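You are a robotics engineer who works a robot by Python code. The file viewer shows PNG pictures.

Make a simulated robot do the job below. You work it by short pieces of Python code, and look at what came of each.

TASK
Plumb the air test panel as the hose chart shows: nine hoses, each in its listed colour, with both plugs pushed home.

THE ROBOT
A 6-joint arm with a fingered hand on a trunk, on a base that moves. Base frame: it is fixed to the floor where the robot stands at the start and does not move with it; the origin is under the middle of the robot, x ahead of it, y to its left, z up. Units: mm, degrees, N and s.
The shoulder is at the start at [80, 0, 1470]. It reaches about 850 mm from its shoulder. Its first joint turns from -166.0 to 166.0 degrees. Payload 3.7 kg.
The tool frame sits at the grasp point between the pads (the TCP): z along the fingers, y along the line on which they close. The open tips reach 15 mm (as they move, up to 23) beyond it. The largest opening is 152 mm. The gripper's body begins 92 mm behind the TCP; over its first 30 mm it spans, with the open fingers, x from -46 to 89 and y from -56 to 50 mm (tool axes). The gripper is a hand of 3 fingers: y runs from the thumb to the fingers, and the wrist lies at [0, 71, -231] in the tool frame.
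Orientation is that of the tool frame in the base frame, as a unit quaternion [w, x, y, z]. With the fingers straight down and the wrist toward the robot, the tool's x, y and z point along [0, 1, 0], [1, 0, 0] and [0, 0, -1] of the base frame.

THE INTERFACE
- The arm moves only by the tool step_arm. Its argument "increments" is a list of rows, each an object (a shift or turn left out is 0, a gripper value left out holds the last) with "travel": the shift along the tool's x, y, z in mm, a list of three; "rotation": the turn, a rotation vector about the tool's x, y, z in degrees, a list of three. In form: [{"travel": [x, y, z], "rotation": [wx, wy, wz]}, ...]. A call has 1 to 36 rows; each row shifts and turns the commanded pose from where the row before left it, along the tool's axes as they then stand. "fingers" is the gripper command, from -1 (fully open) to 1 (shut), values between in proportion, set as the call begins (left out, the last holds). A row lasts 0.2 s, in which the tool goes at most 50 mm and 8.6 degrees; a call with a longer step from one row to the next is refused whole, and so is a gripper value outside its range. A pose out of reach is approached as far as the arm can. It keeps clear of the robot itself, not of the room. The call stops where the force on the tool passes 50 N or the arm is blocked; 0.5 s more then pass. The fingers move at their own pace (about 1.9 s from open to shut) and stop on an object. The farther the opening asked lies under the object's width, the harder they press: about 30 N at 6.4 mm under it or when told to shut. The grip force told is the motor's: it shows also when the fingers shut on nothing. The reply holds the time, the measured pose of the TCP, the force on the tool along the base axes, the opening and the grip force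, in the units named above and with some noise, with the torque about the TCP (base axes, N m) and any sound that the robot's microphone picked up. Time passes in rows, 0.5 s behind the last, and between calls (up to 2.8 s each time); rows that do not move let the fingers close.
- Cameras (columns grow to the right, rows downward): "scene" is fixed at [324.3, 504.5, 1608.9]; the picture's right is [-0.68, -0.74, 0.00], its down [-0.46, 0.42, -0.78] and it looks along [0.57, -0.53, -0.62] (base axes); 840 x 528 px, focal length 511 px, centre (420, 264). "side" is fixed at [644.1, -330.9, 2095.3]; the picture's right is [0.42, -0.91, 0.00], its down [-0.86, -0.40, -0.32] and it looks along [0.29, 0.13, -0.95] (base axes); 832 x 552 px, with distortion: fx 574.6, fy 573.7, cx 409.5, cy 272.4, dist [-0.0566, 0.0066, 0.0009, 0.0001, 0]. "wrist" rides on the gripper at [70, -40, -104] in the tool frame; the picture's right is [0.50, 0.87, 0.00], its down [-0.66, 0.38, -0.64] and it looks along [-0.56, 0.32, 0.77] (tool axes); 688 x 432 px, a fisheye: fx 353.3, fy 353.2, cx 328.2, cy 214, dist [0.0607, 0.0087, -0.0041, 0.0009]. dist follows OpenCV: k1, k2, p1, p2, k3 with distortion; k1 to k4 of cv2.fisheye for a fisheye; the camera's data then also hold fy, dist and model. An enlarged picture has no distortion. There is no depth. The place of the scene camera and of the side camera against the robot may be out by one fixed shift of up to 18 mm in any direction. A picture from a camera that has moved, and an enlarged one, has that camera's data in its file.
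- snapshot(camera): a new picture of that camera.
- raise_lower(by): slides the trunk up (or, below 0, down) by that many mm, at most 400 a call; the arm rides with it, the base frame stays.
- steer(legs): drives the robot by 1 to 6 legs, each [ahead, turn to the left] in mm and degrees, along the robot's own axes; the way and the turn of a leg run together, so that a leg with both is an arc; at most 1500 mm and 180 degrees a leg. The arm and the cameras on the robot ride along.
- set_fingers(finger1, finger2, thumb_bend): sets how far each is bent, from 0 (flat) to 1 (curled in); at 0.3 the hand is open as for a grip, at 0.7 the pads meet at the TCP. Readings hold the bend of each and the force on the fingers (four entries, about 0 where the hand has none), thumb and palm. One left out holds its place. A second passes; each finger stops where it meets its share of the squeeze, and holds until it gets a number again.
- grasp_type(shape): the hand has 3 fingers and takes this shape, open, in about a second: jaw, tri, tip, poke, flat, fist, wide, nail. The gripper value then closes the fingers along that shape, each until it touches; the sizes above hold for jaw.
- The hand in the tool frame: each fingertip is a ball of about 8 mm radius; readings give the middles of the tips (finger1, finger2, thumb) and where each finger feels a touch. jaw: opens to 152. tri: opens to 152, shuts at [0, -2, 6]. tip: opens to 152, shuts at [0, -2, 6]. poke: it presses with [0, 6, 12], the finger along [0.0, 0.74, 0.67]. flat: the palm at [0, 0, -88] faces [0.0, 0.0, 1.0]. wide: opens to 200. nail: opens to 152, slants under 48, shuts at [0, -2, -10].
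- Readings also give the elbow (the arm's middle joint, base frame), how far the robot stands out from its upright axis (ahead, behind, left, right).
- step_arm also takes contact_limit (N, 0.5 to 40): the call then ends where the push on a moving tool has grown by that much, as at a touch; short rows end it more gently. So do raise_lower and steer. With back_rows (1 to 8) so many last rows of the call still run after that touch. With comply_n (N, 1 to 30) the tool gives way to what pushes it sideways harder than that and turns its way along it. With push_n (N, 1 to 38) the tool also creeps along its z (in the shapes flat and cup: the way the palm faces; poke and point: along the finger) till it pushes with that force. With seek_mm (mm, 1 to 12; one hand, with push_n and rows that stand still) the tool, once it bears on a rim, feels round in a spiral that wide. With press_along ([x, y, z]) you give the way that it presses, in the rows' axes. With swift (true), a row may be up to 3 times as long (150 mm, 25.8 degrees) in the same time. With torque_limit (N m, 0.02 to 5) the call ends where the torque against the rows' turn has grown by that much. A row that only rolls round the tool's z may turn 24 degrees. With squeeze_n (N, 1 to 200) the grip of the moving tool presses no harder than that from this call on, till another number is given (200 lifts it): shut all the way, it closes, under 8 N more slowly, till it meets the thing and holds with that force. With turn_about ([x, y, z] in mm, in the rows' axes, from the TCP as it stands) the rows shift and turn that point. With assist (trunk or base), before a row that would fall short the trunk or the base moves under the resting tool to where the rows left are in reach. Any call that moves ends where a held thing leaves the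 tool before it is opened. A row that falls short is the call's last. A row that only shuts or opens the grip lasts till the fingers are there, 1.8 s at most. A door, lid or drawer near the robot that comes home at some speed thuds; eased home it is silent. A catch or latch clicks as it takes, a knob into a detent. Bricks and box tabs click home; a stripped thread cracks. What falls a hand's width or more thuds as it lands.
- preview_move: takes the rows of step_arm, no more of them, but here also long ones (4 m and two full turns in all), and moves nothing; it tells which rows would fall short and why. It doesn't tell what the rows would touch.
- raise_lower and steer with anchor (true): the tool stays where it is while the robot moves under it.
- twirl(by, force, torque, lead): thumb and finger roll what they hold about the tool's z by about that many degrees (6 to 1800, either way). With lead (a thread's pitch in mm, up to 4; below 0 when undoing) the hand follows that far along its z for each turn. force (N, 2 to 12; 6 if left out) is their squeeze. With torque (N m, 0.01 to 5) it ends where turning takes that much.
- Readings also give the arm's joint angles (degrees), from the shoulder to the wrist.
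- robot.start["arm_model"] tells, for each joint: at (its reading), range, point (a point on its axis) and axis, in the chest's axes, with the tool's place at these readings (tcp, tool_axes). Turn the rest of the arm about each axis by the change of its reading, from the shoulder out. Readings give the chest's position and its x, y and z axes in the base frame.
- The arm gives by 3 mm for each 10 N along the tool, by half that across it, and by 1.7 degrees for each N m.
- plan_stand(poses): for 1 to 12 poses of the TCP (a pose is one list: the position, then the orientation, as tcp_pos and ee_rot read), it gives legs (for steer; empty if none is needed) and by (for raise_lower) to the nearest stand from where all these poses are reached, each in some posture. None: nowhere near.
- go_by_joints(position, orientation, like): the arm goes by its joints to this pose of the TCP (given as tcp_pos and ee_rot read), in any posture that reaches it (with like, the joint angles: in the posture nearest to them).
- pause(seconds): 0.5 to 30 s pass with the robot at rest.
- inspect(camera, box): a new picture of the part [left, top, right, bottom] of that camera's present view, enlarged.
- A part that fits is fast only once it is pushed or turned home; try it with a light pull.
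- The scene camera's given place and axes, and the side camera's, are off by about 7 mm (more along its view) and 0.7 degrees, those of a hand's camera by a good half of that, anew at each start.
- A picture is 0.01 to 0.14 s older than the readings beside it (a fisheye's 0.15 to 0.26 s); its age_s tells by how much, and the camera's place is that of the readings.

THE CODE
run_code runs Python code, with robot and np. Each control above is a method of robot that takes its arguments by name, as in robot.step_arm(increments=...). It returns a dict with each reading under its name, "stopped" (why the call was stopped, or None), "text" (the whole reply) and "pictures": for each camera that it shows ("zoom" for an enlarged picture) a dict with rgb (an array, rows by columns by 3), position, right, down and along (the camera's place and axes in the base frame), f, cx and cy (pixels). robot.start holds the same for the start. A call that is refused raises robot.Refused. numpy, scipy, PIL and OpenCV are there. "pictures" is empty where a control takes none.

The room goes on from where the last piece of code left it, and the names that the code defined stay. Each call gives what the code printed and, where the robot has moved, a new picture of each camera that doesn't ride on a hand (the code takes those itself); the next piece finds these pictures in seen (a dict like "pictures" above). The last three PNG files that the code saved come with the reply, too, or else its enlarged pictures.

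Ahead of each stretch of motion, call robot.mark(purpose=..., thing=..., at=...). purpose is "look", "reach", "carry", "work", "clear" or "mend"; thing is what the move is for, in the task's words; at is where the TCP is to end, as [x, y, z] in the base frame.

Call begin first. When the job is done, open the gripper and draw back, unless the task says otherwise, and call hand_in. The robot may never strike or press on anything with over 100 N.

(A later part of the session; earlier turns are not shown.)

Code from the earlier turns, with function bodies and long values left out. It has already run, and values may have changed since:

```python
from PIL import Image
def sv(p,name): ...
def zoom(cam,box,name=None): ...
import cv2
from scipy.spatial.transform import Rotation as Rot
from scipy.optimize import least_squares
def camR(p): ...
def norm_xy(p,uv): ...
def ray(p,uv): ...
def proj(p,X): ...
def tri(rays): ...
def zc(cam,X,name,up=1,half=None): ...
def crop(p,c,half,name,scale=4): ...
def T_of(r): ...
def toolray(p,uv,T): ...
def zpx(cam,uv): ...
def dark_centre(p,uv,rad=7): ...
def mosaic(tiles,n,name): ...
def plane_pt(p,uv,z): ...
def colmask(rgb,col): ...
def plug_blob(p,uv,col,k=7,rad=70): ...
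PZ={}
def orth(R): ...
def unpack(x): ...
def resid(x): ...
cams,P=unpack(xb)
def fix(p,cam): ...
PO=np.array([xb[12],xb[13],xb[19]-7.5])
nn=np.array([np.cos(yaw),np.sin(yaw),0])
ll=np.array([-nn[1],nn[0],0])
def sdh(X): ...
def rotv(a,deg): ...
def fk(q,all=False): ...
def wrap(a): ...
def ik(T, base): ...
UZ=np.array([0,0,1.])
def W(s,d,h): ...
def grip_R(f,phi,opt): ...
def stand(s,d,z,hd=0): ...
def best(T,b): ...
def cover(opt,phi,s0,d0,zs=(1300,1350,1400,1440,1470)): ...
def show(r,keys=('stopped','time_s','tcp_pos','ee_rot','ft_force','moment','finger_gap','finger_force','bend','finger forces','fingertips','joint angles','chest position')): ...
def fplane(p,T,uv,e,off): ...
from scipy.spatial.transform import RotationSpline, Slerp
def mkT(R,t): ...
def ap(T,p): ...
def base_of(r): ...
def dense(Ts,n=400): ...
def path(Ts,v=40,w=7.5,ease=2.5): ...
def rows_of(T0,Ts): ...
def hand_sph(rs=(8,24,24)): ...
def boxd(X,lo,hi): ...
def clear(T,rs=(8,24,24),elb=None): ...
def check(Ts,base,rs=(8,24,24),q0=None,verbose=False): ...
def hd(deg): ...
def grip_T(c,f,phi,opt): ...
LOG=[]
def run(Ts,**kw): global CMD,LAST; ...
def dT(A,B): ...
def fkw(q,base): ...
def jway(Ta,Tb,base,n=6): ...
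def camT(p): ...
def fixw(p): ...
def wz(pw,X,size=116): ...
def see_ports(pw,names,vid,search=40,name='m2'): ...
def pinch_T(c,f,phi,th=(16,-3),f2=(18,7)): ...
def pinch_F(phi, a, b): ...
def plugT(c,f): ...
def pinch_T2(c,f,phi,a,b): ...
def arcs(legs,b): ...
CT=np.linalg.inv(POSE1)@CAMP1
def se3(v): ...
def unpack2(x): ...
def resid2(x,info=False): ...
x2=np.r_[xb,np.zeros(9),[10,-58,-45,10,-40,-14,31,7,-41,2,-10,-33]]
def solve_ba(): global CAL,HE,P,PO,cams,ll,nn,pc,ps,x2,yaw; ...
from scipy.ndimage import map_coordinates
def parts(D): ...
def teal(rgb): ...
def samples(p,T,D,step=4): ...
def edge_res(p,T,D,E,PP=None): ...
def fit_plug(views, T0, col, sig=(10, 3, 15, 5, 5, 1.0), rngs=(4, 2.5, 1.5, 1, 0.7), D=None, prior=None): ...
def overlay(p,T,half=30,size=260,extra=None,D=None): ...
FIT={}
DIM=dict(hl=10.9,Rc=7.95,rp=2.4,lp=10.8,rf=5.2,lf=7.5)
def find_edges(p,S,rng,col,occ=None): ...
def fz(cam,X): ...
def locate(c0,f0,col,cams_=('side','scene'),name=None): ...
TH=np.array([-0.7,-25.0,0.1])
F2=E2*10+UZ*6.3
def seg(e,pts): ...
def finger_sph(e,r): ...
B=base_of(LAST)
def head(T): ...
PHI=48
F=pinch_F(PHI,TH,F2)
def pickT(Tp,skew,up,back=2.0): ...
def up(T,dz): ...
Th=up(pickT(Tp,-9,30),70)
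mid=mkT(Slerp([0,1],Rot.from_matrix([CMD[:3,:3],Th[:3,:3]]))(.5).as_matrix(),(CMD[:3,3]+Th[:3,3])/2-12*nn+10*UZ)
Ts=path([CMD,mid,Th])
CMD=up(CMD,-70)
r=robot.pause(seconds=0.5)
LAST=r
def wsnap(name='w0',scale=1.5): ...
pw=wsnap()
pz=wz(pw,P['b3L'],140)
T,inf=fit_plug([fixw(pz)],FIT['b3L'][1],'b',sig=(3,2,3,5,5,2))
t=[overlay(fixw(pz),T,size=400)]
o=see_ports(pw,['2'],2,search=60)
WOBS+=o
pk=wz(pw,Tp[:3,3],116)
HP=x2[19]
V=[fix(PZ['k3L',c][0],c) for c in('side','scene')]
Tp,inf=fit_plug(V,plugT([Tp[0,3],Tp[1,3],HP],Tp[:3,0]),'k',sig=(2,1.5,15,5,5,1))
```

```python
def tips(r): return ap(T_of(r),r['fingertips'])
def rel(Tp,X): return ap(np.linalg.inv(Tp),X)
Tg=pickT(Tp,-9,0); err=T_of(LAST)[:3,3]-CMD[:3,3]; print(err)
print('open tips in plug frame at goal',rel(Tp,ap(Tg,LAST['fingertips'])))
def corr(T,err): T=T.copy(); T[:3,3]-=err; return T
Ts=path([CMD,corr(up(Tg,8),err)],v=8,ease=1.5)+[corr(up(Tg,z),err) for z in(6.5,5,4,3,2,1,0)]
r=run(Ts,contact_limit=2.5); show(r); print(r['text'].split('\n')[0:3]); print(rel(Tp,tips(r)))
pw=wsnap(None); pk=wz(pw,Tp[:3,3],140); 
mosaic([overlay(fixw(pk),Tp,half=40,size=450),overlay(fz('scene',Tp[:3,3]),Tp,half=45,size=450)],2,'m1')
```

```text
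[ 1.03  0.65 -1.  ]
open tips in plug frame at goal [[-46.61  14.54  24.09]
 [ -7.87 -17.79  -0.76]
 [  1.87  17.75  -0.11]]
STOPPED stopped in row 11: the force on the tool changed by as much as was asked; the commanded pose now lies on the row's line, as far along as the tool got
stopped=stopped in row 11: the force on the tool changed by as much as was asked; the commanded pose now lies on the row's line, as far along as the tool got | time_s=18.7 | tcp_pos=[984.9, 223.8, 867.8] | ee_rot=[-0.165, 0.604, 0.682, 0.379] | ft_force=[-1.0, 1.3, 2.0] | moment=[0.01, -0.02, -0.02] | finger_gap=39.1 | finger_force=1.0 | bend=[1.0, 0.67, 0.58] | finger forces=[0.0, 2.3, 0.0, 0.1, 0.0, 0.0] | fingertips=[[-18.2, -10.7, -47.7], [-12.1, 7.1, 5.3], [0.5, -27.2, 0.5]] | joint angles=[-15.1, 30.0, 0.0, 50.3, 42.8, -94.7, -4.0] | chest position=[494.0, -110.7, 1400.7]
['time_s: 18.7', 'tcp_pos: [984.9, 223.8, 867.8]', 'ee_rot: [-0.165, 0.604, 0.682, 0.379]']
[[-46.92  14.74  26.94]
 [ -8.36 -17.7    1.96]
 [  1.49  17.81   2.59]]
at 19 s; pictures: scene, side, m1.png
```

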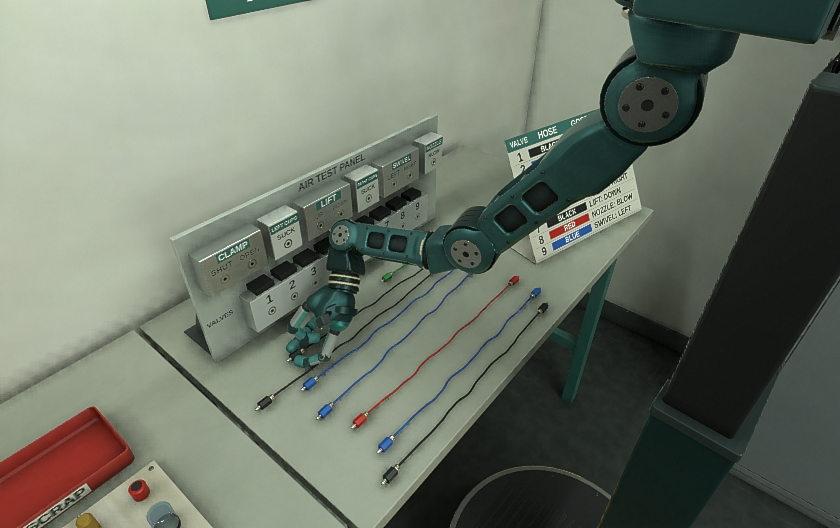

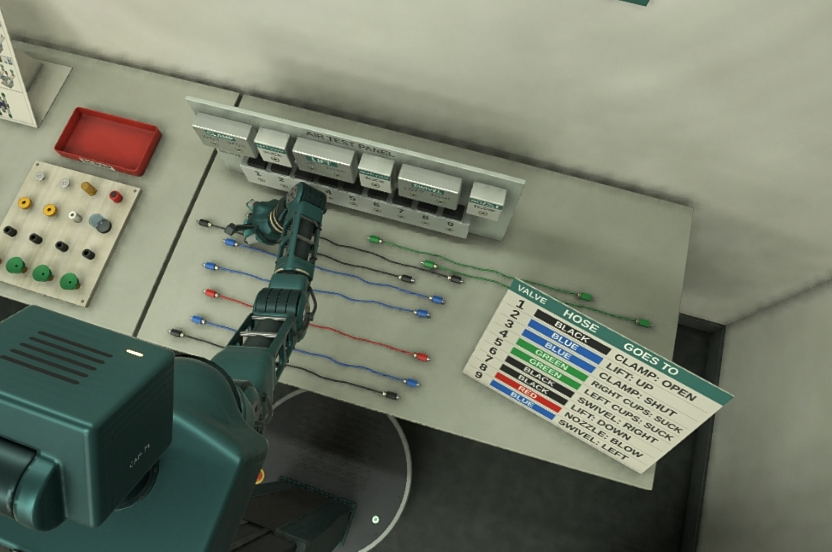

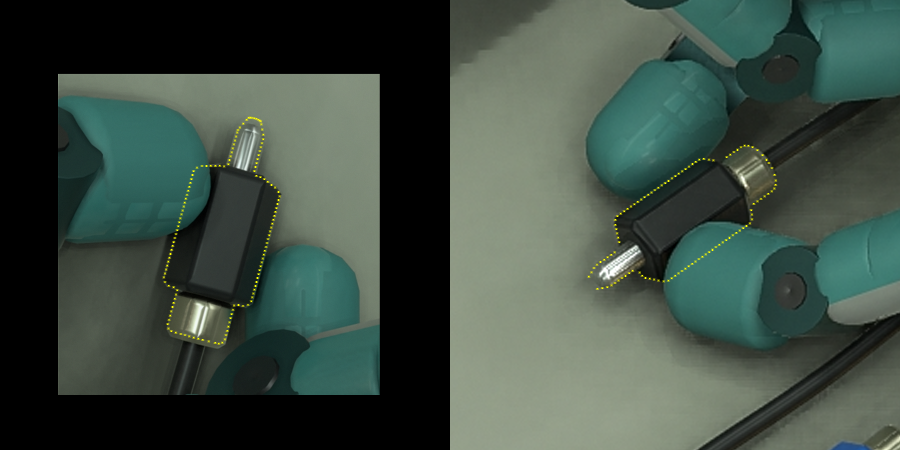

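```python
def sf(**kw):
    global LAST
    r=robot.set_fingers(**kw); LAST=r; LOG.append(r); return r
def fshow(r): 
    show(r,('stopped','ft_force','finger_force','bend','finger forces','fingertips'))
    t=np.array(r['fingertips']); print('  tip distance',round(np.linalg.norm(t[1]-t[2]),1),[l for l in r['text'].split('\n') if 'touch' in l or 'sound' in l or 'hear' in l])
r=sf(finger2=0.685,thumb_bend=0.58); fshow(r); print(rel(Tp,tips(r))); print(r['text'])
```

```text
stopped=None | ft_force=[0.3, -0.8, 0.1] | finger_force=0.1 | bend=[1.0, 0.69, 0.58] | finger forces=[0.1, 0.0, 0.0, 0.0, 0.0, 0.0] | fingertips=[[-18.2, -10.7, -47.7], [-10.1, 6.2, 6.2], [-0.4, -24.2, -0.6]]
  tip distance 32.6 []
[[-45.31  15.62  27.  ]
 [ -4.6  -15.99   2.5 ]
 [  1.39  16.06   3.82]]
time_s: 20.0
tcp_pos: [983.9, 225.3, 867.9]
ee_rot: [-0.166, 0.605, 0.681, 0.379]
ft_force: [0.3, -0.8, 0.1]
mean force: [-0.01, -0.01, 1.2]
moment: [-0.01, -0.02, 0.01]
finger_gap: 37.3
finger_force: 0.1
shape: fingers
bend: [1.0, 0.69, 0.58]
finger forces: [0.1, 0.0, 0.0, 0.0, 0.0, 0.0]
fingertips: [[-18.2, -10.7, -47.7], [-10.1, 6.2, 6.2], [-0.4, -24.2, -0.6]]
joint angles: [-15.2, 29.9, 0.0, 50.3, 42.8, -94.5, -4.0]
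elbow: [762.1, -35.7, 1121.8]
trunk travel left (down, up): [-761.0, 79.0]
robot x, y, heading: [494.4, -113.0, 5.7]
stands out: [566.0, 268.0, 304.0, 304.0]
chest position: [494.5, -112.0, 1400.5]
chest axes: [[0.9951, 0.0991, -0.0001], [-0.0991, 0.9951, -0.0001], [0.0, 0.0001, 1.0]]
at 20 s; pictures: scene, side
```

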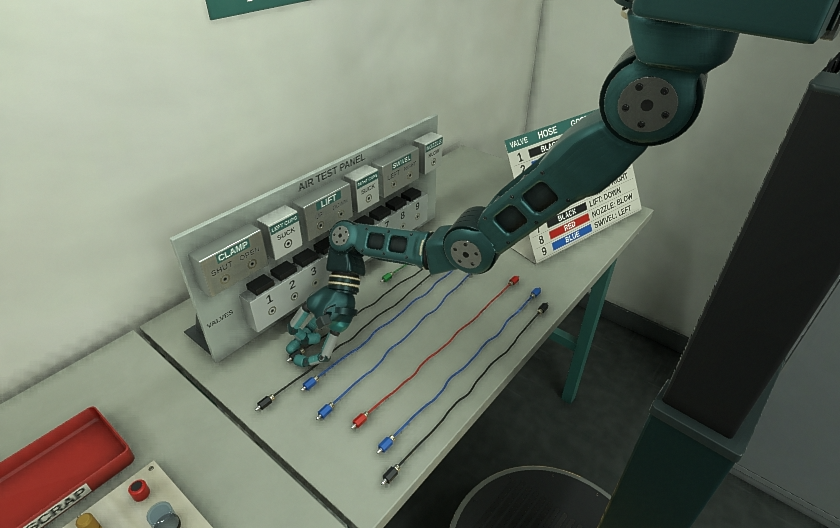

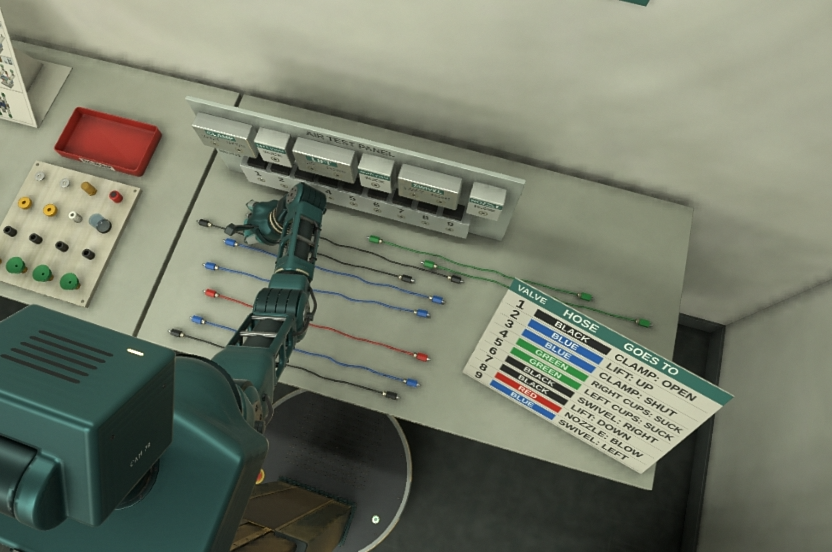

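```python
r=sf(finger2=0.78,thumb_bend=0.66); fshow(r); print(rel(Tp,tips(r))); print(r['text'][:900])
pw=wsnap(None); pk=wz(pw,Tp[:3,3],140); V=[fixw(pk),fz('scene',Tp[:3,3])]
T,inf=fit_plug(V,Tp,'k',sig=(15,8,8,3,3,3),rngs=(2.5,1.5,1,.7)); print(inf['x'],inf['sd'],inf['n'],inf['med'])
mosaic([overlay(V[0],T,half=32,size=450),overlay(V[1],T,half=40,size=450)],2,'m1')
```

```text
stopped=None | ft_force=[-0.1, 0.0, 4.2] | finger_force=24.3 | bend=[1.0, 0.69, 0.68] | finger forces=[0.0, 24.0, 0.0, 0.0, 23.3, 0.1] | fingertips=[[-18.2, -10.7, -47.7], [-10.5, 5.9, 4.8], [-0.5, -11.4, 4.8]]
  tip distance 20.0 ['touch: [-, [-9.1, 1.0, 8.7], [-4.7, -9.8, 9.0]]']
[[-45.81  16.1   30.1 ]
 [ -6.39 -14.94   6.16]
 [  2.92   2.7    7.4 ]]
time_s: 21.0
tcp_pos: [983.6, 224.7, 871.0]
ee_rot: [-0.165, 0.605, 0.68, 0.379]
ft_force: [-0.1, 0.0, 4.2]
mean force: [-0.03, -0.2, 2.12]
moment: [-0.04, 0.02, 0.04]
finger_gap: 40.1
finger_force: 24.3
shape: fingers
bend: [1.0, 0.69, 0.68]
finger forces: [0.0, 24.0, 0.0, 0.0, 23.3, 0.1]
fingertips: [[-18.2, -10.7, -47.7], [-10.5, 5.9, 4.8], [-0.5, -11.4, 4.8]]
touch: [-, [-9.1, 1.0, 8.7], [-4.7, -9.8, 9.0]]
joint angles: [-15.2, 29.9, 0.0, 50.6, 42.8, -94.7, -3.9]
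elbow: [762.1, -35.7, 1121.8]
trunk travel left (down, up): [-761.0, 79.0]
robot x, y, heading: [494.4, -113.0, 5.7]
stands out: [566.0, 268.0, 304.0, 304.0]
chest position: [495.0, -111.9, 1399.9]
chest axes: [[0.9951, 0.0991, 0.0005], [-0.0991, 0.9951, 0.0003], [-0.0005, -0.0004, 1.0]]
[-1.67 -1.16 -4.82 -0.06 -1.09 -0.17] [11.18  3.32  2.58  0.27  0.87  1.09] [23, 19] [0.17, 0.08]
at 21 s; pictures: scene, side, m1.png
```

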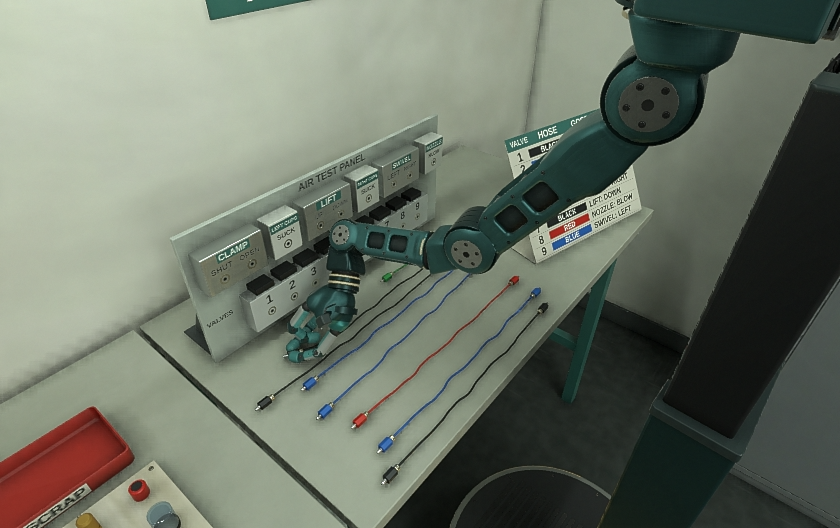

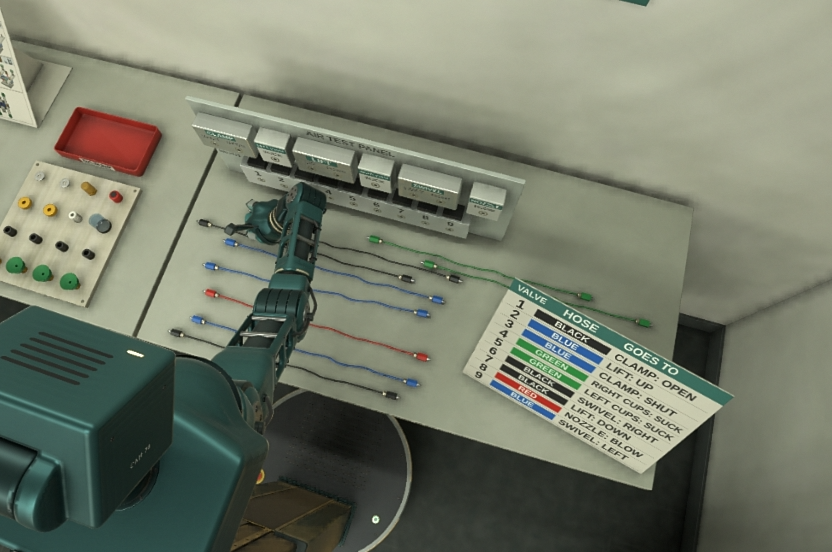

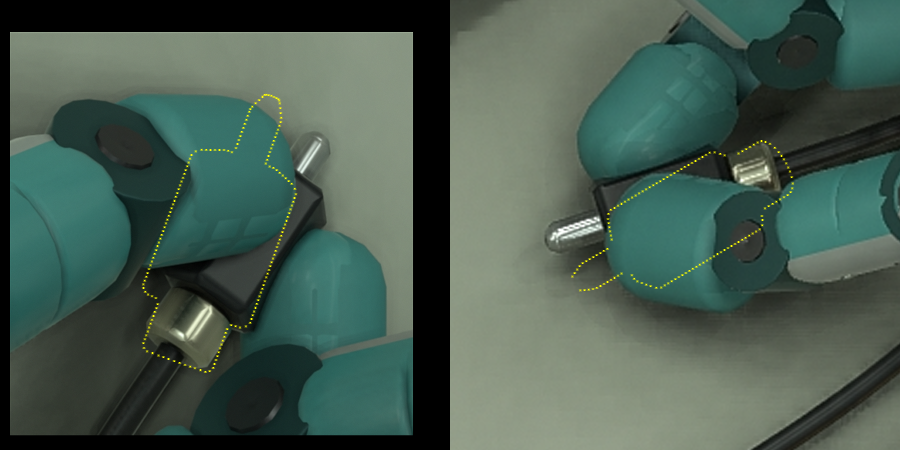

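```python
def multi_fit(V,T0,col,starts,**kw):
    res=[]
    for st in starts:
        T,inf=fit_plug(V,T0@se3(np.array(st,float)),col,**kw)
        sc=sum(float((np.exp(-.5*(edge_res(p,T,DIM,E)/np.maximum([e[6] for e in E],1e-3)/.25)**2)*np.array([e[6] for e in E])).sum()) for p,E in zip(V,inf['EE']) if E)
        res.append((sc,T,inf))
    res.sort(key=lambda a:-a[0]); return res[0][1],res[0][2],[round(a[0],1) for a in res]
def pose_in(Tref,T):
    D=np.linalg.inv(Tref)@T; e=Rot.from_matrix(D[:3,:3]).as_euler('ZYX',degrees=True); return 'pos %s yaw %.1f pitch(nose down) %.1f roll %.1f'%(D[:3,3],e[0],e[1],e[2])
T,inf,sc=multi_fit(V,Tp,'k',[(ro,0,y,0,dy,0) for ro in(-15,15) for y in(-15,-25) for dy in(-3,-6)],sig=(15,8,8,3,3,3),rngs=(2.5,1.5,1,.7)); print(sc,pose_in(Tp,T),inf['n'],inf['med'])
import re
def touches(r):
    l=[l for l in r['text'].split('\n') if l.startswith('touch')]
    return [np.array(eval(m)) for m in re.findall(r'\[[-\d., ]+\d\]',l[0])] if l else []
tc=touches(LAST); print('touches in plug frame',rel(T,ap(T_of(LAST),tc)),'tips',rel(T,tips(LAST))[1:])
print('touches in old frame',rel(Tp,ap(T_of(LAST),tc)))
ex=list(ap(T_of(LAST),tc))+list(tips(LAST)[1:])
mosaic([overlay(V[0],T,half=28,size=500,extra=ex),overlay(V[1],T,half=32,size=500,extra=ex)],2,'m1')
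```

```text
[35.1, 35.0, 34.8, 34.4, 34.2, 33.3, 29.2, 23.3] pos [ 0.37 -5.11  0.81] yaw -25.8 pitch(nose down) 4.0 roll 6.5 [51, 37] [0.1, 0.1]
touches in plug frame [[ 0.34 -6.43  2.94]
 [-0.02  5.06  0.92]] tips [[ -2.18 -11.12   6.52]
 [ -1.56   8.82   5.54]]
touches in old frame [[ -2.11 -11.37   2.97]
 [  2.58  -0.72   2.29]]
at 21 s; pictures: m1.png
```

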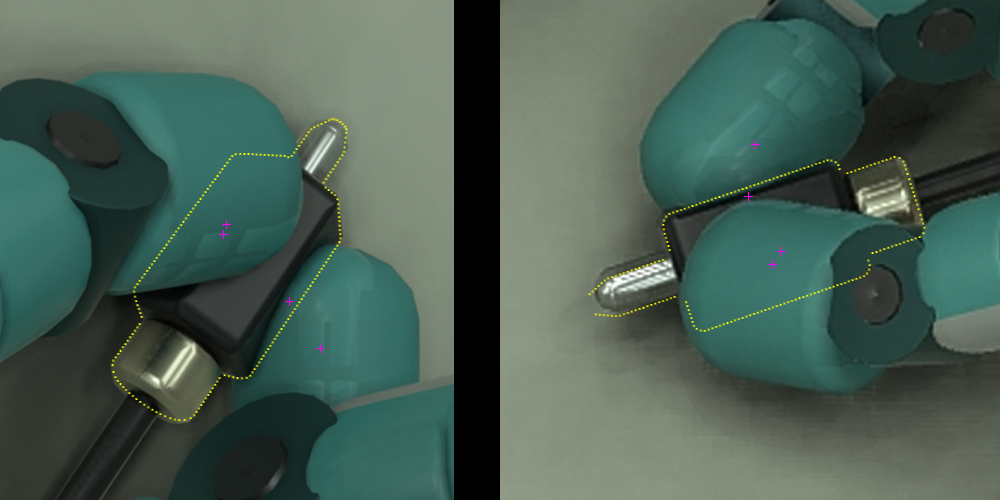

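```python
def toolT(pw): return camT(pw)@np.linalg.inv(CT)
INH0=np.linalg.inv(toolT(pw))@T
robot.mark(purpose='carry',thing='black hose, first plug to valve 1',at=[float(a) for a in P['1']-45*nn])
Tl=CMD.copy(); Tl[:3,3]+=28*UZ+8*ll
r=run(path([CMD,Tl],v=10,ease=1.5)); fshow(r); print(touches(r))
def inhand(col,INH,cams_=('scene',),starts=[(0,0,0,0,0,0)],sig=(12,8,6,3,3,3),size=450,extra=None):
    pw=wsnap(None); Tt=toolT(pw); T0=Tt@INH
    V=[fixw(wz(pw,T0[:3,3],130))]+[fz(c,T0[:3,3]) for c in cams_]
    T,inf,sc=multi_fit(V,T0,col,starts,sig=sig,rngs=(2.5,1.5,1,.7,.5))
    print('in hand:',pose_in(T0,T),'sd',inf['sd'],inf['n'],inf['med'],sc)
    mosaic([overlay(p,T,half=27 if i==0 else 32,size=size,extra=extra) for i,p in enumerate(V)],3,'m1')
    return np.linalg.inv(Tt)@T,T,pw,V
INH,T,pw,V=inhand('k',INH0,starts=[(0,0,0,0,0,0),(0,-12,0,0,0,0),(0,0,0,0,0,-3),(20,0,0,0,0,0)])
print(pose_in(plugT(PO,nn),T))
```

```text
stopped=None | ft_force=[0.0, -0.5, -0.3] | finger_force=21.9 | bend=[1.0, 0.69, 0.68] | finger forces=[0.1, 21.4, 0.0, 0.0, 20.9, 0.1] | fingertips=[[-18.2, -10.7, -47.7], [-10.5, 5.9, 4.8], [-0.5, -11.4, 4.8]]
  tip distance 20.0 ['touch: [-, [-10.1, 0.5, 8.9], [-4.8, -9.7, 9.5]]']
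[array([-10.1,   0.5,   8.9]), array([-4.8, -9.7,  9.5])]
in hand: pos [ 0.41 -0.9  -0.83] yaw -3.1 pitch(nose down) -1.7 roll -3.2 sd [3.88 1.2  0.98 0.22 0.43 0.47] [44, 30] [0.05, 0.07] [37.2, 36.0, 33.9, 30.6]
pos [-63.12 238.72  31.8 ] yaw 59.0 pitch(nose down) 2.9 roll 3.4
at 22 s; pictures: scene, side, m1.png
```

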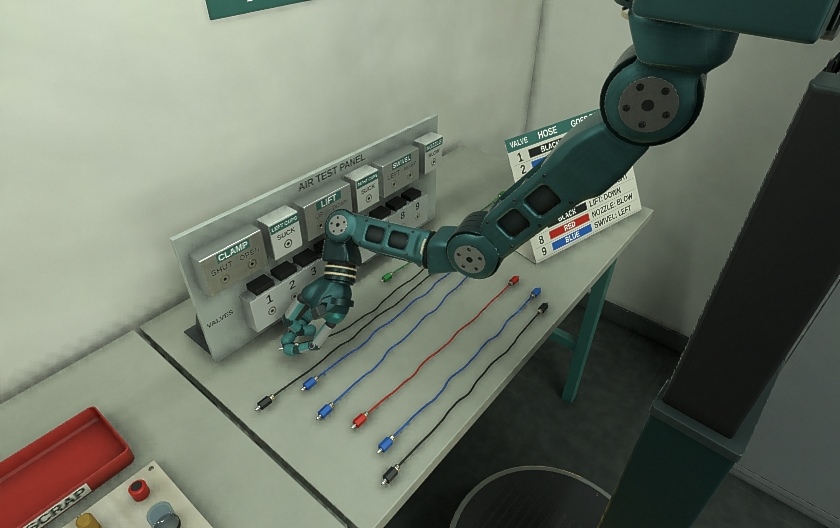

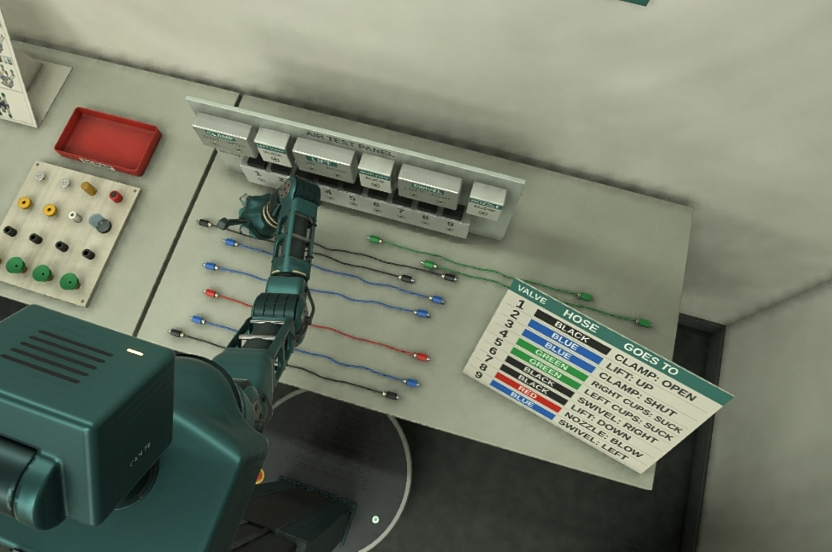

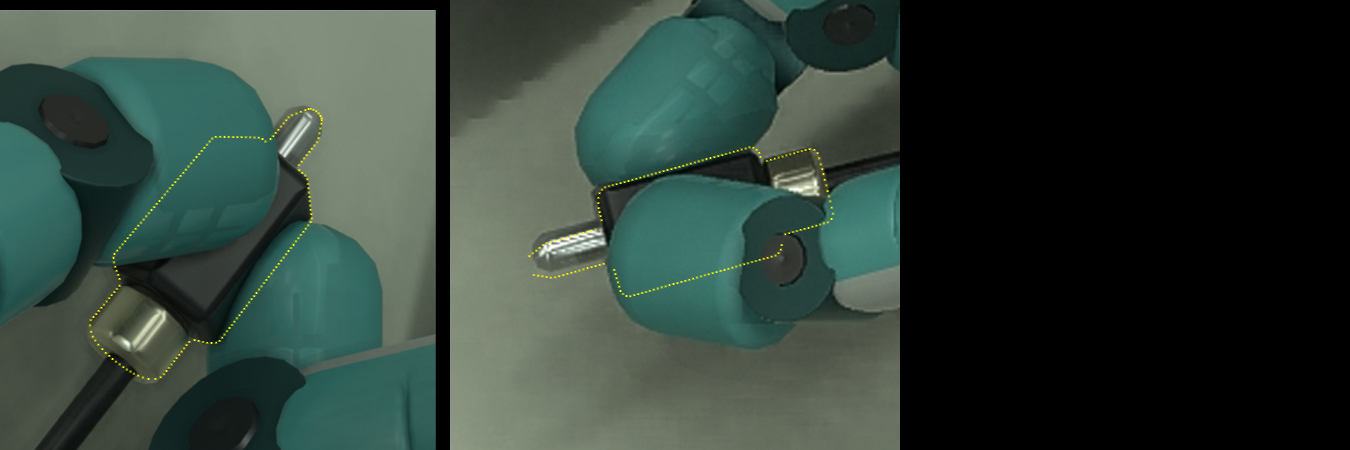

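```python
q=fixw(pz); Tb,inf=fit_plug([q],FIT['b3L'][1],'b',sig=(1,1,3,5,5,.5))
def grid_view(p,T,xr=(-24,28),yr=10,k=20):
    # resample the picture on the plane through the plug's axis that faces the camera
    f=T[:3,0]; v=p['position']-T[:3,3]; s=np.cross(v,f); s/=np.linalg.norm(s)
    xs=np.arange(xr[0],xr[1],1/k); ys=np.arange(-yr,yr,1/k); X,Y=np.meshgrid(xs,ys)
    uv=proj(p,T[:3,3]+X.reshape(-1,1)*f-Y.reshape(-1,1)*s).reshape(len(ys),len(xs),2).astype(np.float32)
    im=cv2.remap(p['rgb'],uv[...,0],uv[...,1],cv2.INTER_CUBIC)
    im=np.clip(im.astype(float)*1.4,0,255).astype(np.uint8)
    for x in range(xr[0],xr[1]):
        cv2.line(im,(int((x-xr[0])*k),0),(int((x-xr[0])*k),14 if x%5==0 else 6),(255,255,0),1)
        if x%5==0: cv2.putText(im,str(x),(int((x-xr[0])*k)-8,26),0,.4,(255,255,0),1)
    for y in(-5.2,-2.4,0,2.4,5.2):
        im[int((y+yr)*k),::8]=(255,0,255)
    return im
mosaic([grid_view(q,Tb),grid_view(V[0],T),grid_view(V[1],T)],1,'m1')
```

```text
at 22 s; pictures: m1.png
```

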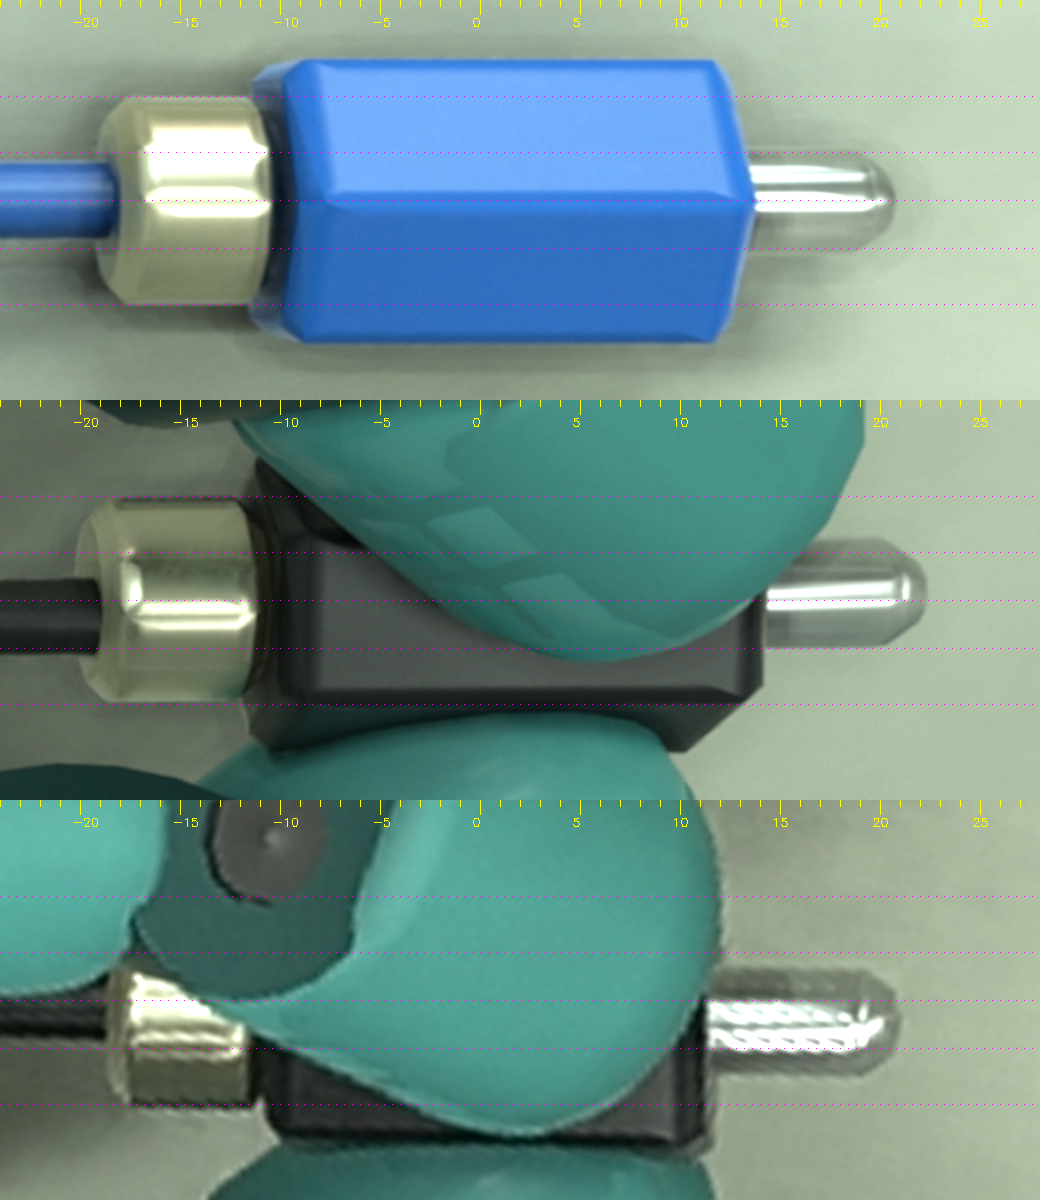

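```python
DIM=dict(hl=11.0,Rc=8.1,rp=2.5,lp=10.0,rf=5.2,lf=7.0)
def parts(D):
    a=np.radians(90+60*np.arange(6)); c=np.radians(np.arange(0,360,20))
    ring=lambda x,r,a:np.stack([np.full(len(a),x),r*np.cos(a),r*np.sin(a)],1)
    hl=D['hl']; e=hl+D['lp']; rp=D['rp']
    body=np.vstack([ring(hl,D['Rc']-1,a),ring(hl-1,D['Rc'],a),ring(-hl+1,D['Rc'],a),ring(-hl,D['Rc']-1,a)])
    pin=np.vstack([ring(hl,rp,c),ring(e-2.5,rp,c),ring(e-1.25,rp*.84,c),ring(e-.4,rp*.5,c),[[e,0,0]]])
    fer=np.vstack([ring(-hl,D['rf'],c),ring(-hl-D['lf']+.7,D['rf'],c),ring(-hl-D['lf'],D['rf']-.7,c)])
    return [body,pin,fer]
def samples(p,T,D,step=4):
    PP=parts(D); uv=[proj(p,ap(T,q)) for q in PP]; H=[cv2.convexHull(u.astype(np.float32),returnPoints=False).ravel() for u in uv]
    out=[]; sc=p['f']/np.linalg.norm(T[:3,3]-p['position'])
    for i,(u,h) in enumerate(zip(uv,H)):
        cen=u[h].mean(0); acc=step/2; st=step*(0.6 if i==1 else 1)
        for a,b in zip(h,np.roll(h,-1)):
            e=u[b]-u[a]; L=np.linalg.norm(e)
            if L<1e-3: continue
            n=np.array([e[1],-e[0]])/L
            if n@(u[a]-cen)<0:n=-n
            while acc<L:
                t=acc/L; acc+=st; x=u[a]+t*e
                if any(cv2.pointPolygonTest(uv[j][H[j]].astype(np.float32),(float(x[0]),float(x[1])),True)>-max(2,.7*sc) for j in range(3) if j!=i): continue
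                if i==2:
                    X=PP[2][a]*(1-t)+PP[2][b]*t; hx=proj(p,ap(T,[[-18,0,0],[-24,0,0]])); dd=(hx[1]-hx[0])/np.linalg.norm(hx[1]-hx[0])
                    if (x-hx[0])@dd>-sc and abs(np.cross(np.r_[dd,0],np.r_[x-hx[0],0])[2])<3*sc: continue
                out.append((i,a,b,t,x,n))
            acc-=L
    return out
def find_edges(p,S,rng0,col,sc=3):
    if '_g' not in p: 
        p['_g']=cv2.GaussianBlur(p['rgb'].astype(np.float32),(0,0),0.9 if sc<6 else 1.4); p['_t']=cv2.dilate(cv2.morphologyEx(teal(p['rgb']).astype(np.uint8),cv2.MORPH_OPEN,np.ones((5,5),np.uint8)),np.ones((3,3),np.uint8))
    g=p['_g']; Hh,Ww=g.shape[:2]; out=[]; h=0.5 if sc<6 else 1.0
    for (i,a,b,t,x,n) in S:
        rng=rng0 if i==0 else max(rng0,1.2*sc)
        ts=np.arange(-rng-2*h,rng+2.01*h,h); pts=x+np.outer(ts,n)
        if pts.min()<4 or pts[:,0].max()>Ww-5 or pts[:,1].max()>Hh-5: continue
        tg=np.array([-n[1],n[0]])
        prof=np.mean([np.stack([map_coordinates(g[...,c],[pts[:,1]+o*h*tg[1],pts[:,0]+o*h*tg[0]],order=1) for c in range(3)],1) for o in(-2.4,0,2.4)],0)
        if i==0 and col!='k':
            s=prof.sum(1)+1; v={'r':prof[:,0]/s,'b':(prof[:,2]-prof[:,0])/s*.6,'g':(prof[:,1]-(prof[:,0]+prof[:,2])/2)/s}[col]; d=-(v[4:]-v[:-4])*400
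        elif i==0: v=np.log(prof.mean(1)+10); d=(v[4:]-v[:-4])*80
        else: d=np.linalg.norm(prof[4:]-prof[:-4],axis=1)*.6
        tt=ts[2:-2]; dd=d*np.exp(-.5*(tt/(rng*.9))**2); j=dd.argmax()
        if i>0:
            lm=[m for m in range(1,len(d)-1) if d[m]>=d[m-1] and d[m]>d[m+1] and d[m]>max(3.5,.08*d.max())]
            if not lm: continue
            j=lm[-1]
        if d[j]<3.5: continue
        o=0
        if 0<j<len(d)-1 and d[j-1]-2*d[j]+d[j+1]<0: o=np.clip(.5*h*(d[j-1]-d[j+1])/(d[j-1]-2*d[j]+d[j+1]),-h,h)
        e=x+n*(tt[j]+o); bad=False
        for y in(x-3*n,e-3*n,e+3*n):
            yi=np.clip(y.round().astype(int),0,[Ww-1,Hh-1]); bad|=bool(p['_t'][yi[1],yi[0]])
        if bad: continue
        out.append((i,a,b,t,e,n,min(1,d[j]/(15 if i==0 else 7))*(1 if sc>6 else .7)))
    return out
def fit_plug(views,T0,col,sig=(10,3,15,5,5,1.0),rngs=(4,2.5,1.5,1,0.7),D=None,prior=None):
    D=D or DIM; x=np.zeros(6); PP=parts(D)
    for rg in rngs:
        T=T0@se3(x); EE=[]
        for p in views:
            sc=p['f']/np.linalg.norm(T[:3,3]-p['position'])
            EE.append(find_edges(p,samples(p,T,D,step=max(2.5,sc*0.9)),max(2.5,rg*sc),col,sc))
        k=max(.2,rg*.3)
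        def f(x):
            T=T0@se3(x); r=np.concatenate([edge_res(p,T,D,E,PP) for p,E in zip(views,EE)])/k
            r=np.sign(r)*np.sqrt(2*np.log1p(r*r/2))*0.6*k/.25
            return np.r_[r,x/np.array(sig),prior(T) if prior else []]
        s=least_squares(f,x); x=s.x
    T=T0@se3(x); rr=[edge_res(p,T,D,E,PP) for p,E in zip(views,EE)]
    sd=np.sqrt(np.diag(np.linalg.inv(s.jac.T@s.jac)))
    return T,dict(x=x,sd=sd,n=[len(r) for r in rr],med=[round(float(np.median(abs(r))),2) if len(r) else None for r in rr],EE=EE)
def grid_view(p,T,xr=(-24,28),yr=10,k=14):
    f=T[:3,0]; v=p['position']-T[:3,3]; s=np.cross(v,f); s/=np.linalg.norm(s)
    xs=np.arange(xr[0],xr[1],1/k); ys=np.arange(-yr,yr,1/k); X,Y=np.meshgrid(xs,ys)
    uv=proj(p,T[:3,3]+X.reshape(-1,1)*f-Y.reshape(-1,1)*s).reshape(len(ys),len(xs),2).astype(np.float32)
    im=cv2.remap(p['rgb'],uv[...,0],uv[...,1],cv2.INTER_CUBIC); im=np.clip(im.astype(float)*(150/max(60,np.percentile(im,70))),0,255).astype(np.uint8)
    nrm=np.cross(f,s)
    for q in samples(p,T,DIM,step=.5*p['f']/np.linalg.norm(v)):
        o,d=ray(p,q[4]); Xp=o+d*((T[:3,3]-o)@nrm)/(d@nrm)-T[:3,3]
        cv2.circle(im,(int(round((Xp@f-xr[0])*k*8)),int(round((yr-Xp@s)*k*8))),4,(255,255,0),-1,cv2.LINE_AA,3)
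    for x in range(xr[0],xr[1]): cv2.line(im,(int((x-xr[0])*k),0),(int((x-xr[0])*k),10 if x%5==0 else 4),(255,0,255),1)
    return im
for p in V: p.pop('_g',None)
T2,inf,sc=multi_fit(V,T,'k',[(0,0,0,0,0,0),(0,-6,0,0,0,0),(0,6,0,0,0,0),(0,0,5,0,0,0),(15,0,0,0,0,0),(-15,0,0,0,0,0)],sig=(15,10,8,3,3,3),rngs=(2.5,1.5,1,.7,.5)); print(sc,pose_in(T,T2),inf['sd'],inf['n'],inf['med'])
print(pose_in(plugT(PO,nn),T2))
mosaic([grid_view(p,T2) for p in V],1,'m1')
```

```text
[50.4, 50.3, 50.2, 50.2, 46.0, 45.0] pos [-1.    1.09  1.58] yaw 3.5 pitch(nose down) -4.9 roll 9.8 [5.14 1.13 1.11 0.22 0.34 0.4 ] [54, 58] [0.17, 0.26]
pos [-64.45 238.44  33.49] yaw 62.2 pitch(nose down) -2.2 roll 13.4
at 22 s; pictures: m1.png
```

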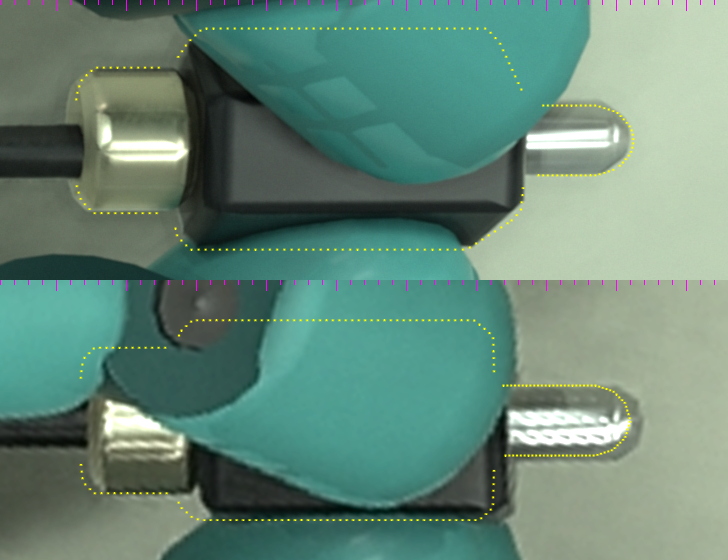

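```python
INH=np.linalg.inv(toolT(pw))@T2
def topview(p,s=(420,-720),d=(-20,430),k=1.0,h=2,grid=True):
    ss=np.arange(s[0],s[1],-1/k); dd=np.arange(d[0],d[1],1/k); S,D=np.meshgrid(ss,dd)
    X=PO+S.reshape(-1,1)*ll-D.reshape(-1,1)*nn+h*UZ
    uv=proj(p,X).reshape(len(dd),len(ss),2).astype(np.float32); im=cv2.remap(p['rgb'],uv[...,0],uv[...,1],cv2.INTER_CUBIC)
    if grid:
        for a in range(-700,500,50):
            if s[1]<a<s[0]:
                x=int((s[0]-a)*k); im[::6,x]=(255,255,0)
                if a%100==0: cv2.putText(im,str(a),(x+2,11),0,.4,(255,0,0),1)
        for a in range(0,450,50):
            if d[0]<a<d[1]: y=int((a-d[0])*k); im[y,::6]=(255,255,0); cv2.putText(im,str(a),(2,y-2),0,.4,(255,0,0),1)
    return im
def side_now(box=None):
    if box: return fix(zoom('side',box),'side')
    return fix(robot.snapshot(camera='side')['pictures']['side'],'side')
Image.fromarray(topview(side_now([320,205,520,330]),s=(20,-380),d=(0,200),k=2.4)).save('m1.png')
def TP(s,d,h,hg,INH_=None): return plugT(W(s,d,h),hd(hg))@np.linalg.inv(INH if INH_ is None else INH_)
def preT(k,gap,INH_=None): return plugT(P[k]-(21+gap)*nn,nn)@np.linalg.inv(INH if INH_ is None else INH_)
B=base_of(LAST)
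print(clear(preT('1',-10),(-1,12,12)))
way=[CMD,TP(300,60,42,54),TP(352,58,50,42),TP(320,72,68,22),TP(245,62,76,4),preT('1',12)]
Ts=path(way,v=30,w=6); check(Ts,B,(-1,12,12))
```

```text
{'manif': (3.2, 'f2'), 'solen': (11.4, 'f1'), 'upper': (30.3, 'f1'), 'plate': (42.2, 'f2'), 'table': (70.3, 'th'), 'chart': (506.8, 'wrist')}
rows 16 joint margin (np.float64(16.5), 0, array([-17.,  28.,  60.,  43., -98.,   2.])) max jump 7.8 {'manif': (25.2, 'f2', 15), 'solen': (33.4, 'f1', 15), 'upper': (24.5, 'wrist', 0), 'table': (28.9, 'f2', 0)}
at 22 s; pictures: m1.png
```

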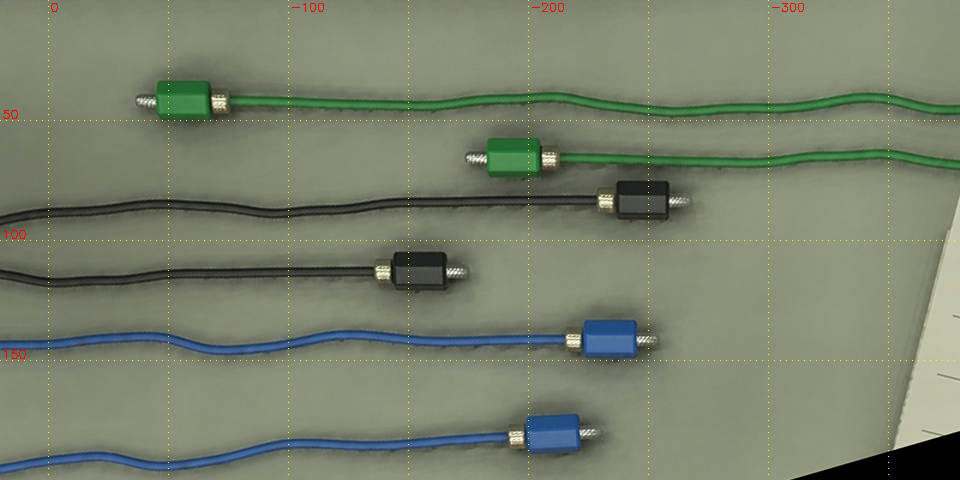

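```python
way=[CMD,TP(300,58,42,54),TP(356,56,50,42),TP(322,70,68,22),TP(245,62,76,4),preT('1',12)]
Ts=path(way,v=28,w=6); check(Ts,B,(-1,12,12))
r=run(Ts); r=robot.pause(seconds=0.5); LAST=r; fshow(r); print(dT(CMD,T_of(r)))
def port_in(p,k,search_mm=4):
    c0=proj(p,P[k]); sc=p['f']/((P[k]-p['position'])@p['along']); search=search_mm*sc
    m=p['rgb'].astype(float).mean(2); D=cv2.GaussianBlur(m,(0,0),max(1,1.0*sc))-cv2.GaussianBlur(m,(0,0),2.6*sc)
    x0,y0=max(0,int(c0[0]-search)),max(0,int(c0[1]-search)); w=D[y0:int(c0[1]+search),x0:int(c0[0]+search)]
    iy,ix=np.unravel_index(w.argmin(),w.shape); return dark_centre(p,(x0+ix,y0+iy),rad=int(4.2*sc)),c0,sc
def aim(col,k,INH,cams_=('scene',),starts=[(0,0,0,0,0,0),(0,-6,0,0,0,0),(0,6,0,0,0,0)],shift=True):
    pw=wsnap(None); Tt=toolT(pw); T0=Tt@INH; mid=(T0[:3,3]+P[k])/2
    raw=wz(pw,mid,170); V=[fixw(raw)]+[fz(c,mid) for c in cams_]; tiles=[]; RAW[:]=[raw]
    for p in V:
        try:
            c,c0,sc=port_in(p,k); e=(c-c0)/sc; print(' port seen off by',e,end=';')
            if shift and np.linalg.norm(e)<3.5: p['cx']+=c[0]-c0[0]; p['cy']+=c[1]-c0[1]
        except Exception as ex: print(' port not found',end=';')
    T,inf,sc=multi_fit(V,T0,col,starts,sig=(12,8,6,3,3,3),rngs=(2.5,1.5,1,.7,.5))
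    Tk=plugT(P[k],nn); tip=rel(Tk,ap(T,[21,0,0]))
    print('\n moved in hand:',pose_in(T0,T),'sd',inf['sd'],inf['n'],inf['med'],sc); print(' to port:',pose_in(Tk,T),'TIP',tip)
    ov=[overlay(p,T@mkT(np.eye(3),[0,0,0]),half=45,size=280,extra=[P[k]]) for p in V]
    mosaic([np.hstack([grid_view(p,T),o]) for p,o in zip(V,ov)],1,'m1')
    return np.linalg.inv(Tt)@T,T,pw,V
RAW=[]
INH1,T,pw,V=aim('k','1',INH); print((np.linalg.inv(T_of(r))@camT(pw))[:3,3])
```

```text
rows 16 joint margin (np.float64(16.5), 0, array([-17.,  28.,  60.,  43., -98.,   2.])) max jump 8.0 {'manif': (25.2, 'f2', 15), 'solen': (33.4, 'f1', 15), 'upper': (24.4, 'wrist', 0), 'table': (28.9, 'f2', 0)}
stopped=None | ft_force=[0.0, 0.7, -0.4] | finger_force=19.9 | bend=[1.0, 0.69, 0.68] | finger forces=[0.0, 20.7, 0.0, 0.0, 20.5, 0.1] | fingertips=[[-18.2, -10.7, -47.7], [-10.5, 5.9, 4.8], [0.0, -11.1, 5.3]]
  tip distance 20.0 ['touch: [-, [-9.6, 1.7, 9.5], [-3.4, -8.6, 11.0]]']
(array([-2.18,  1.23,  0.75]), array([0.32, 0.24, 0.09]))
 port seen off by [ 0.47 -0.48]; port seen off by [ 4.04 -0.81];
 moved in hand: pos [-0.29 -1.04 -1.56] yaw 0.8 pitch(nose down) -5.7 roll -2.3 sd [5.69 2.03 1.79 0.28 0.78 0.84] [52, 0] [0.13, None] [38.9, 38.6, 37.6]
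 to port: pos [-35.12   0.56  -0.2 ] yaw 1.0 pitch(nose down) -5.6 roll -2.0 TIP [-14.23   0.92   1.86]
[  70.08  -40.47 -103.52]
at 27 s; pictures: scene, side, m1.png
```

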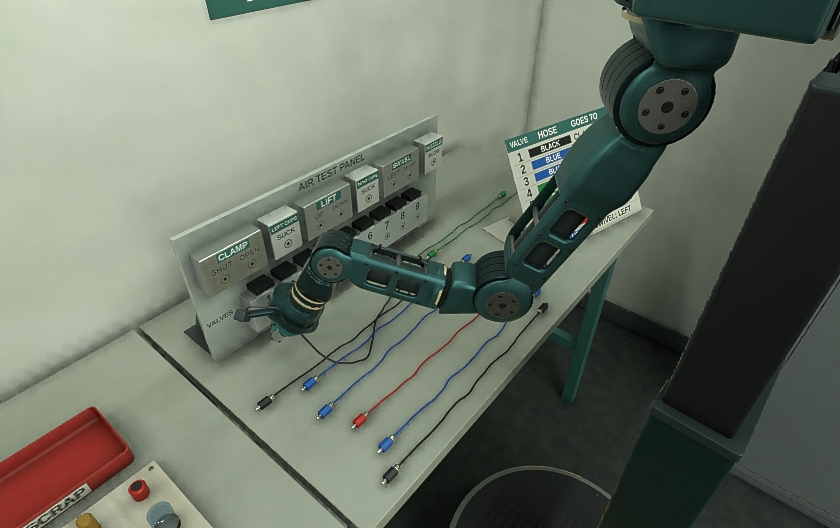

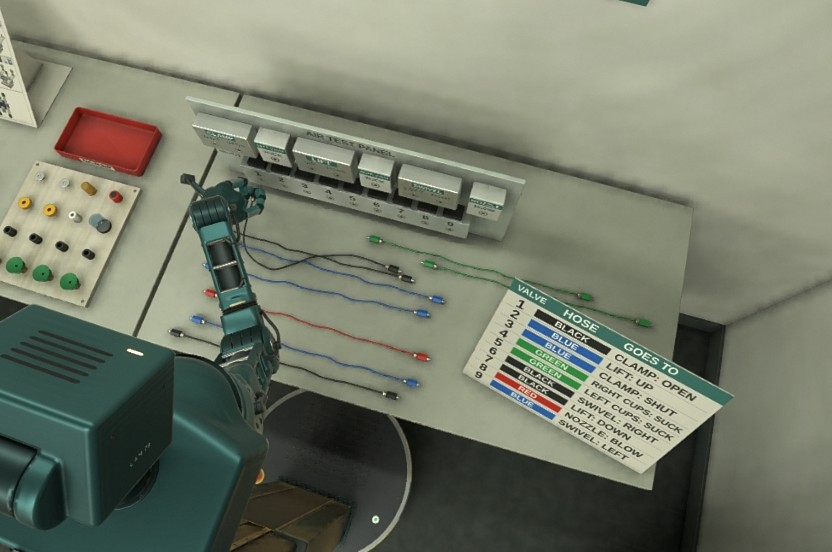

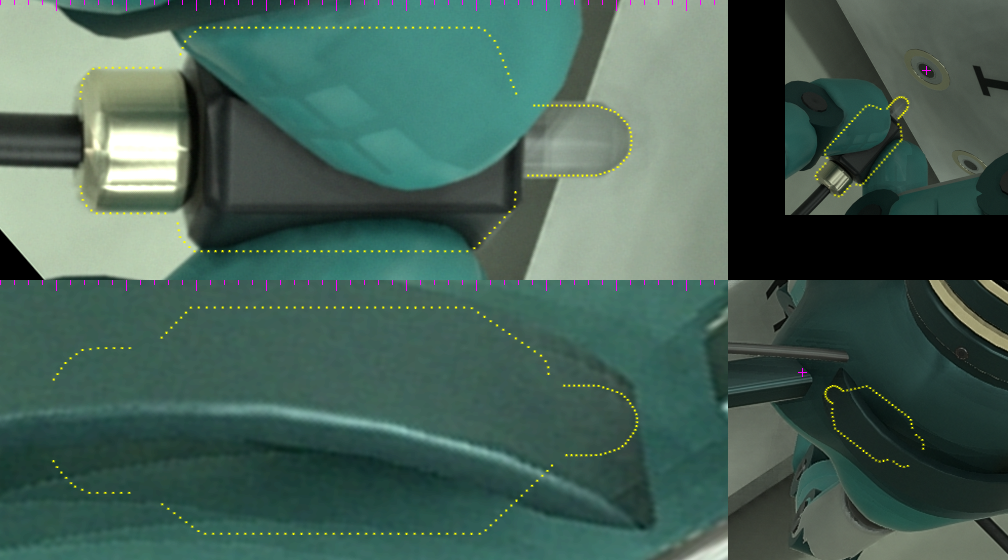

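```python
INH1,T,pw,V=aim('k','1',INH1,cams_=('side',))
```

```text
port seen off by [ 0.47 -0.48]; port seen off by [0.07 0.12];
 moved in hand: pos [-0.2   0.36  0.4 ] yaw -0.4 pitch(nose down) 0.4 roll 0.1 sd [4.88 0.48 0.43 0.13 0.09 0.13] [53, 48] [0.14, 0.17] [57.6, 57.0, 57.0]
 to port: pos [-35.37   0.93   0.17] yaw 0.6 pitch(nose down) -5.2 roll -1.9 TIP [-14.46   1.14   2.09]
at 27 s; pictures: m1.png
```

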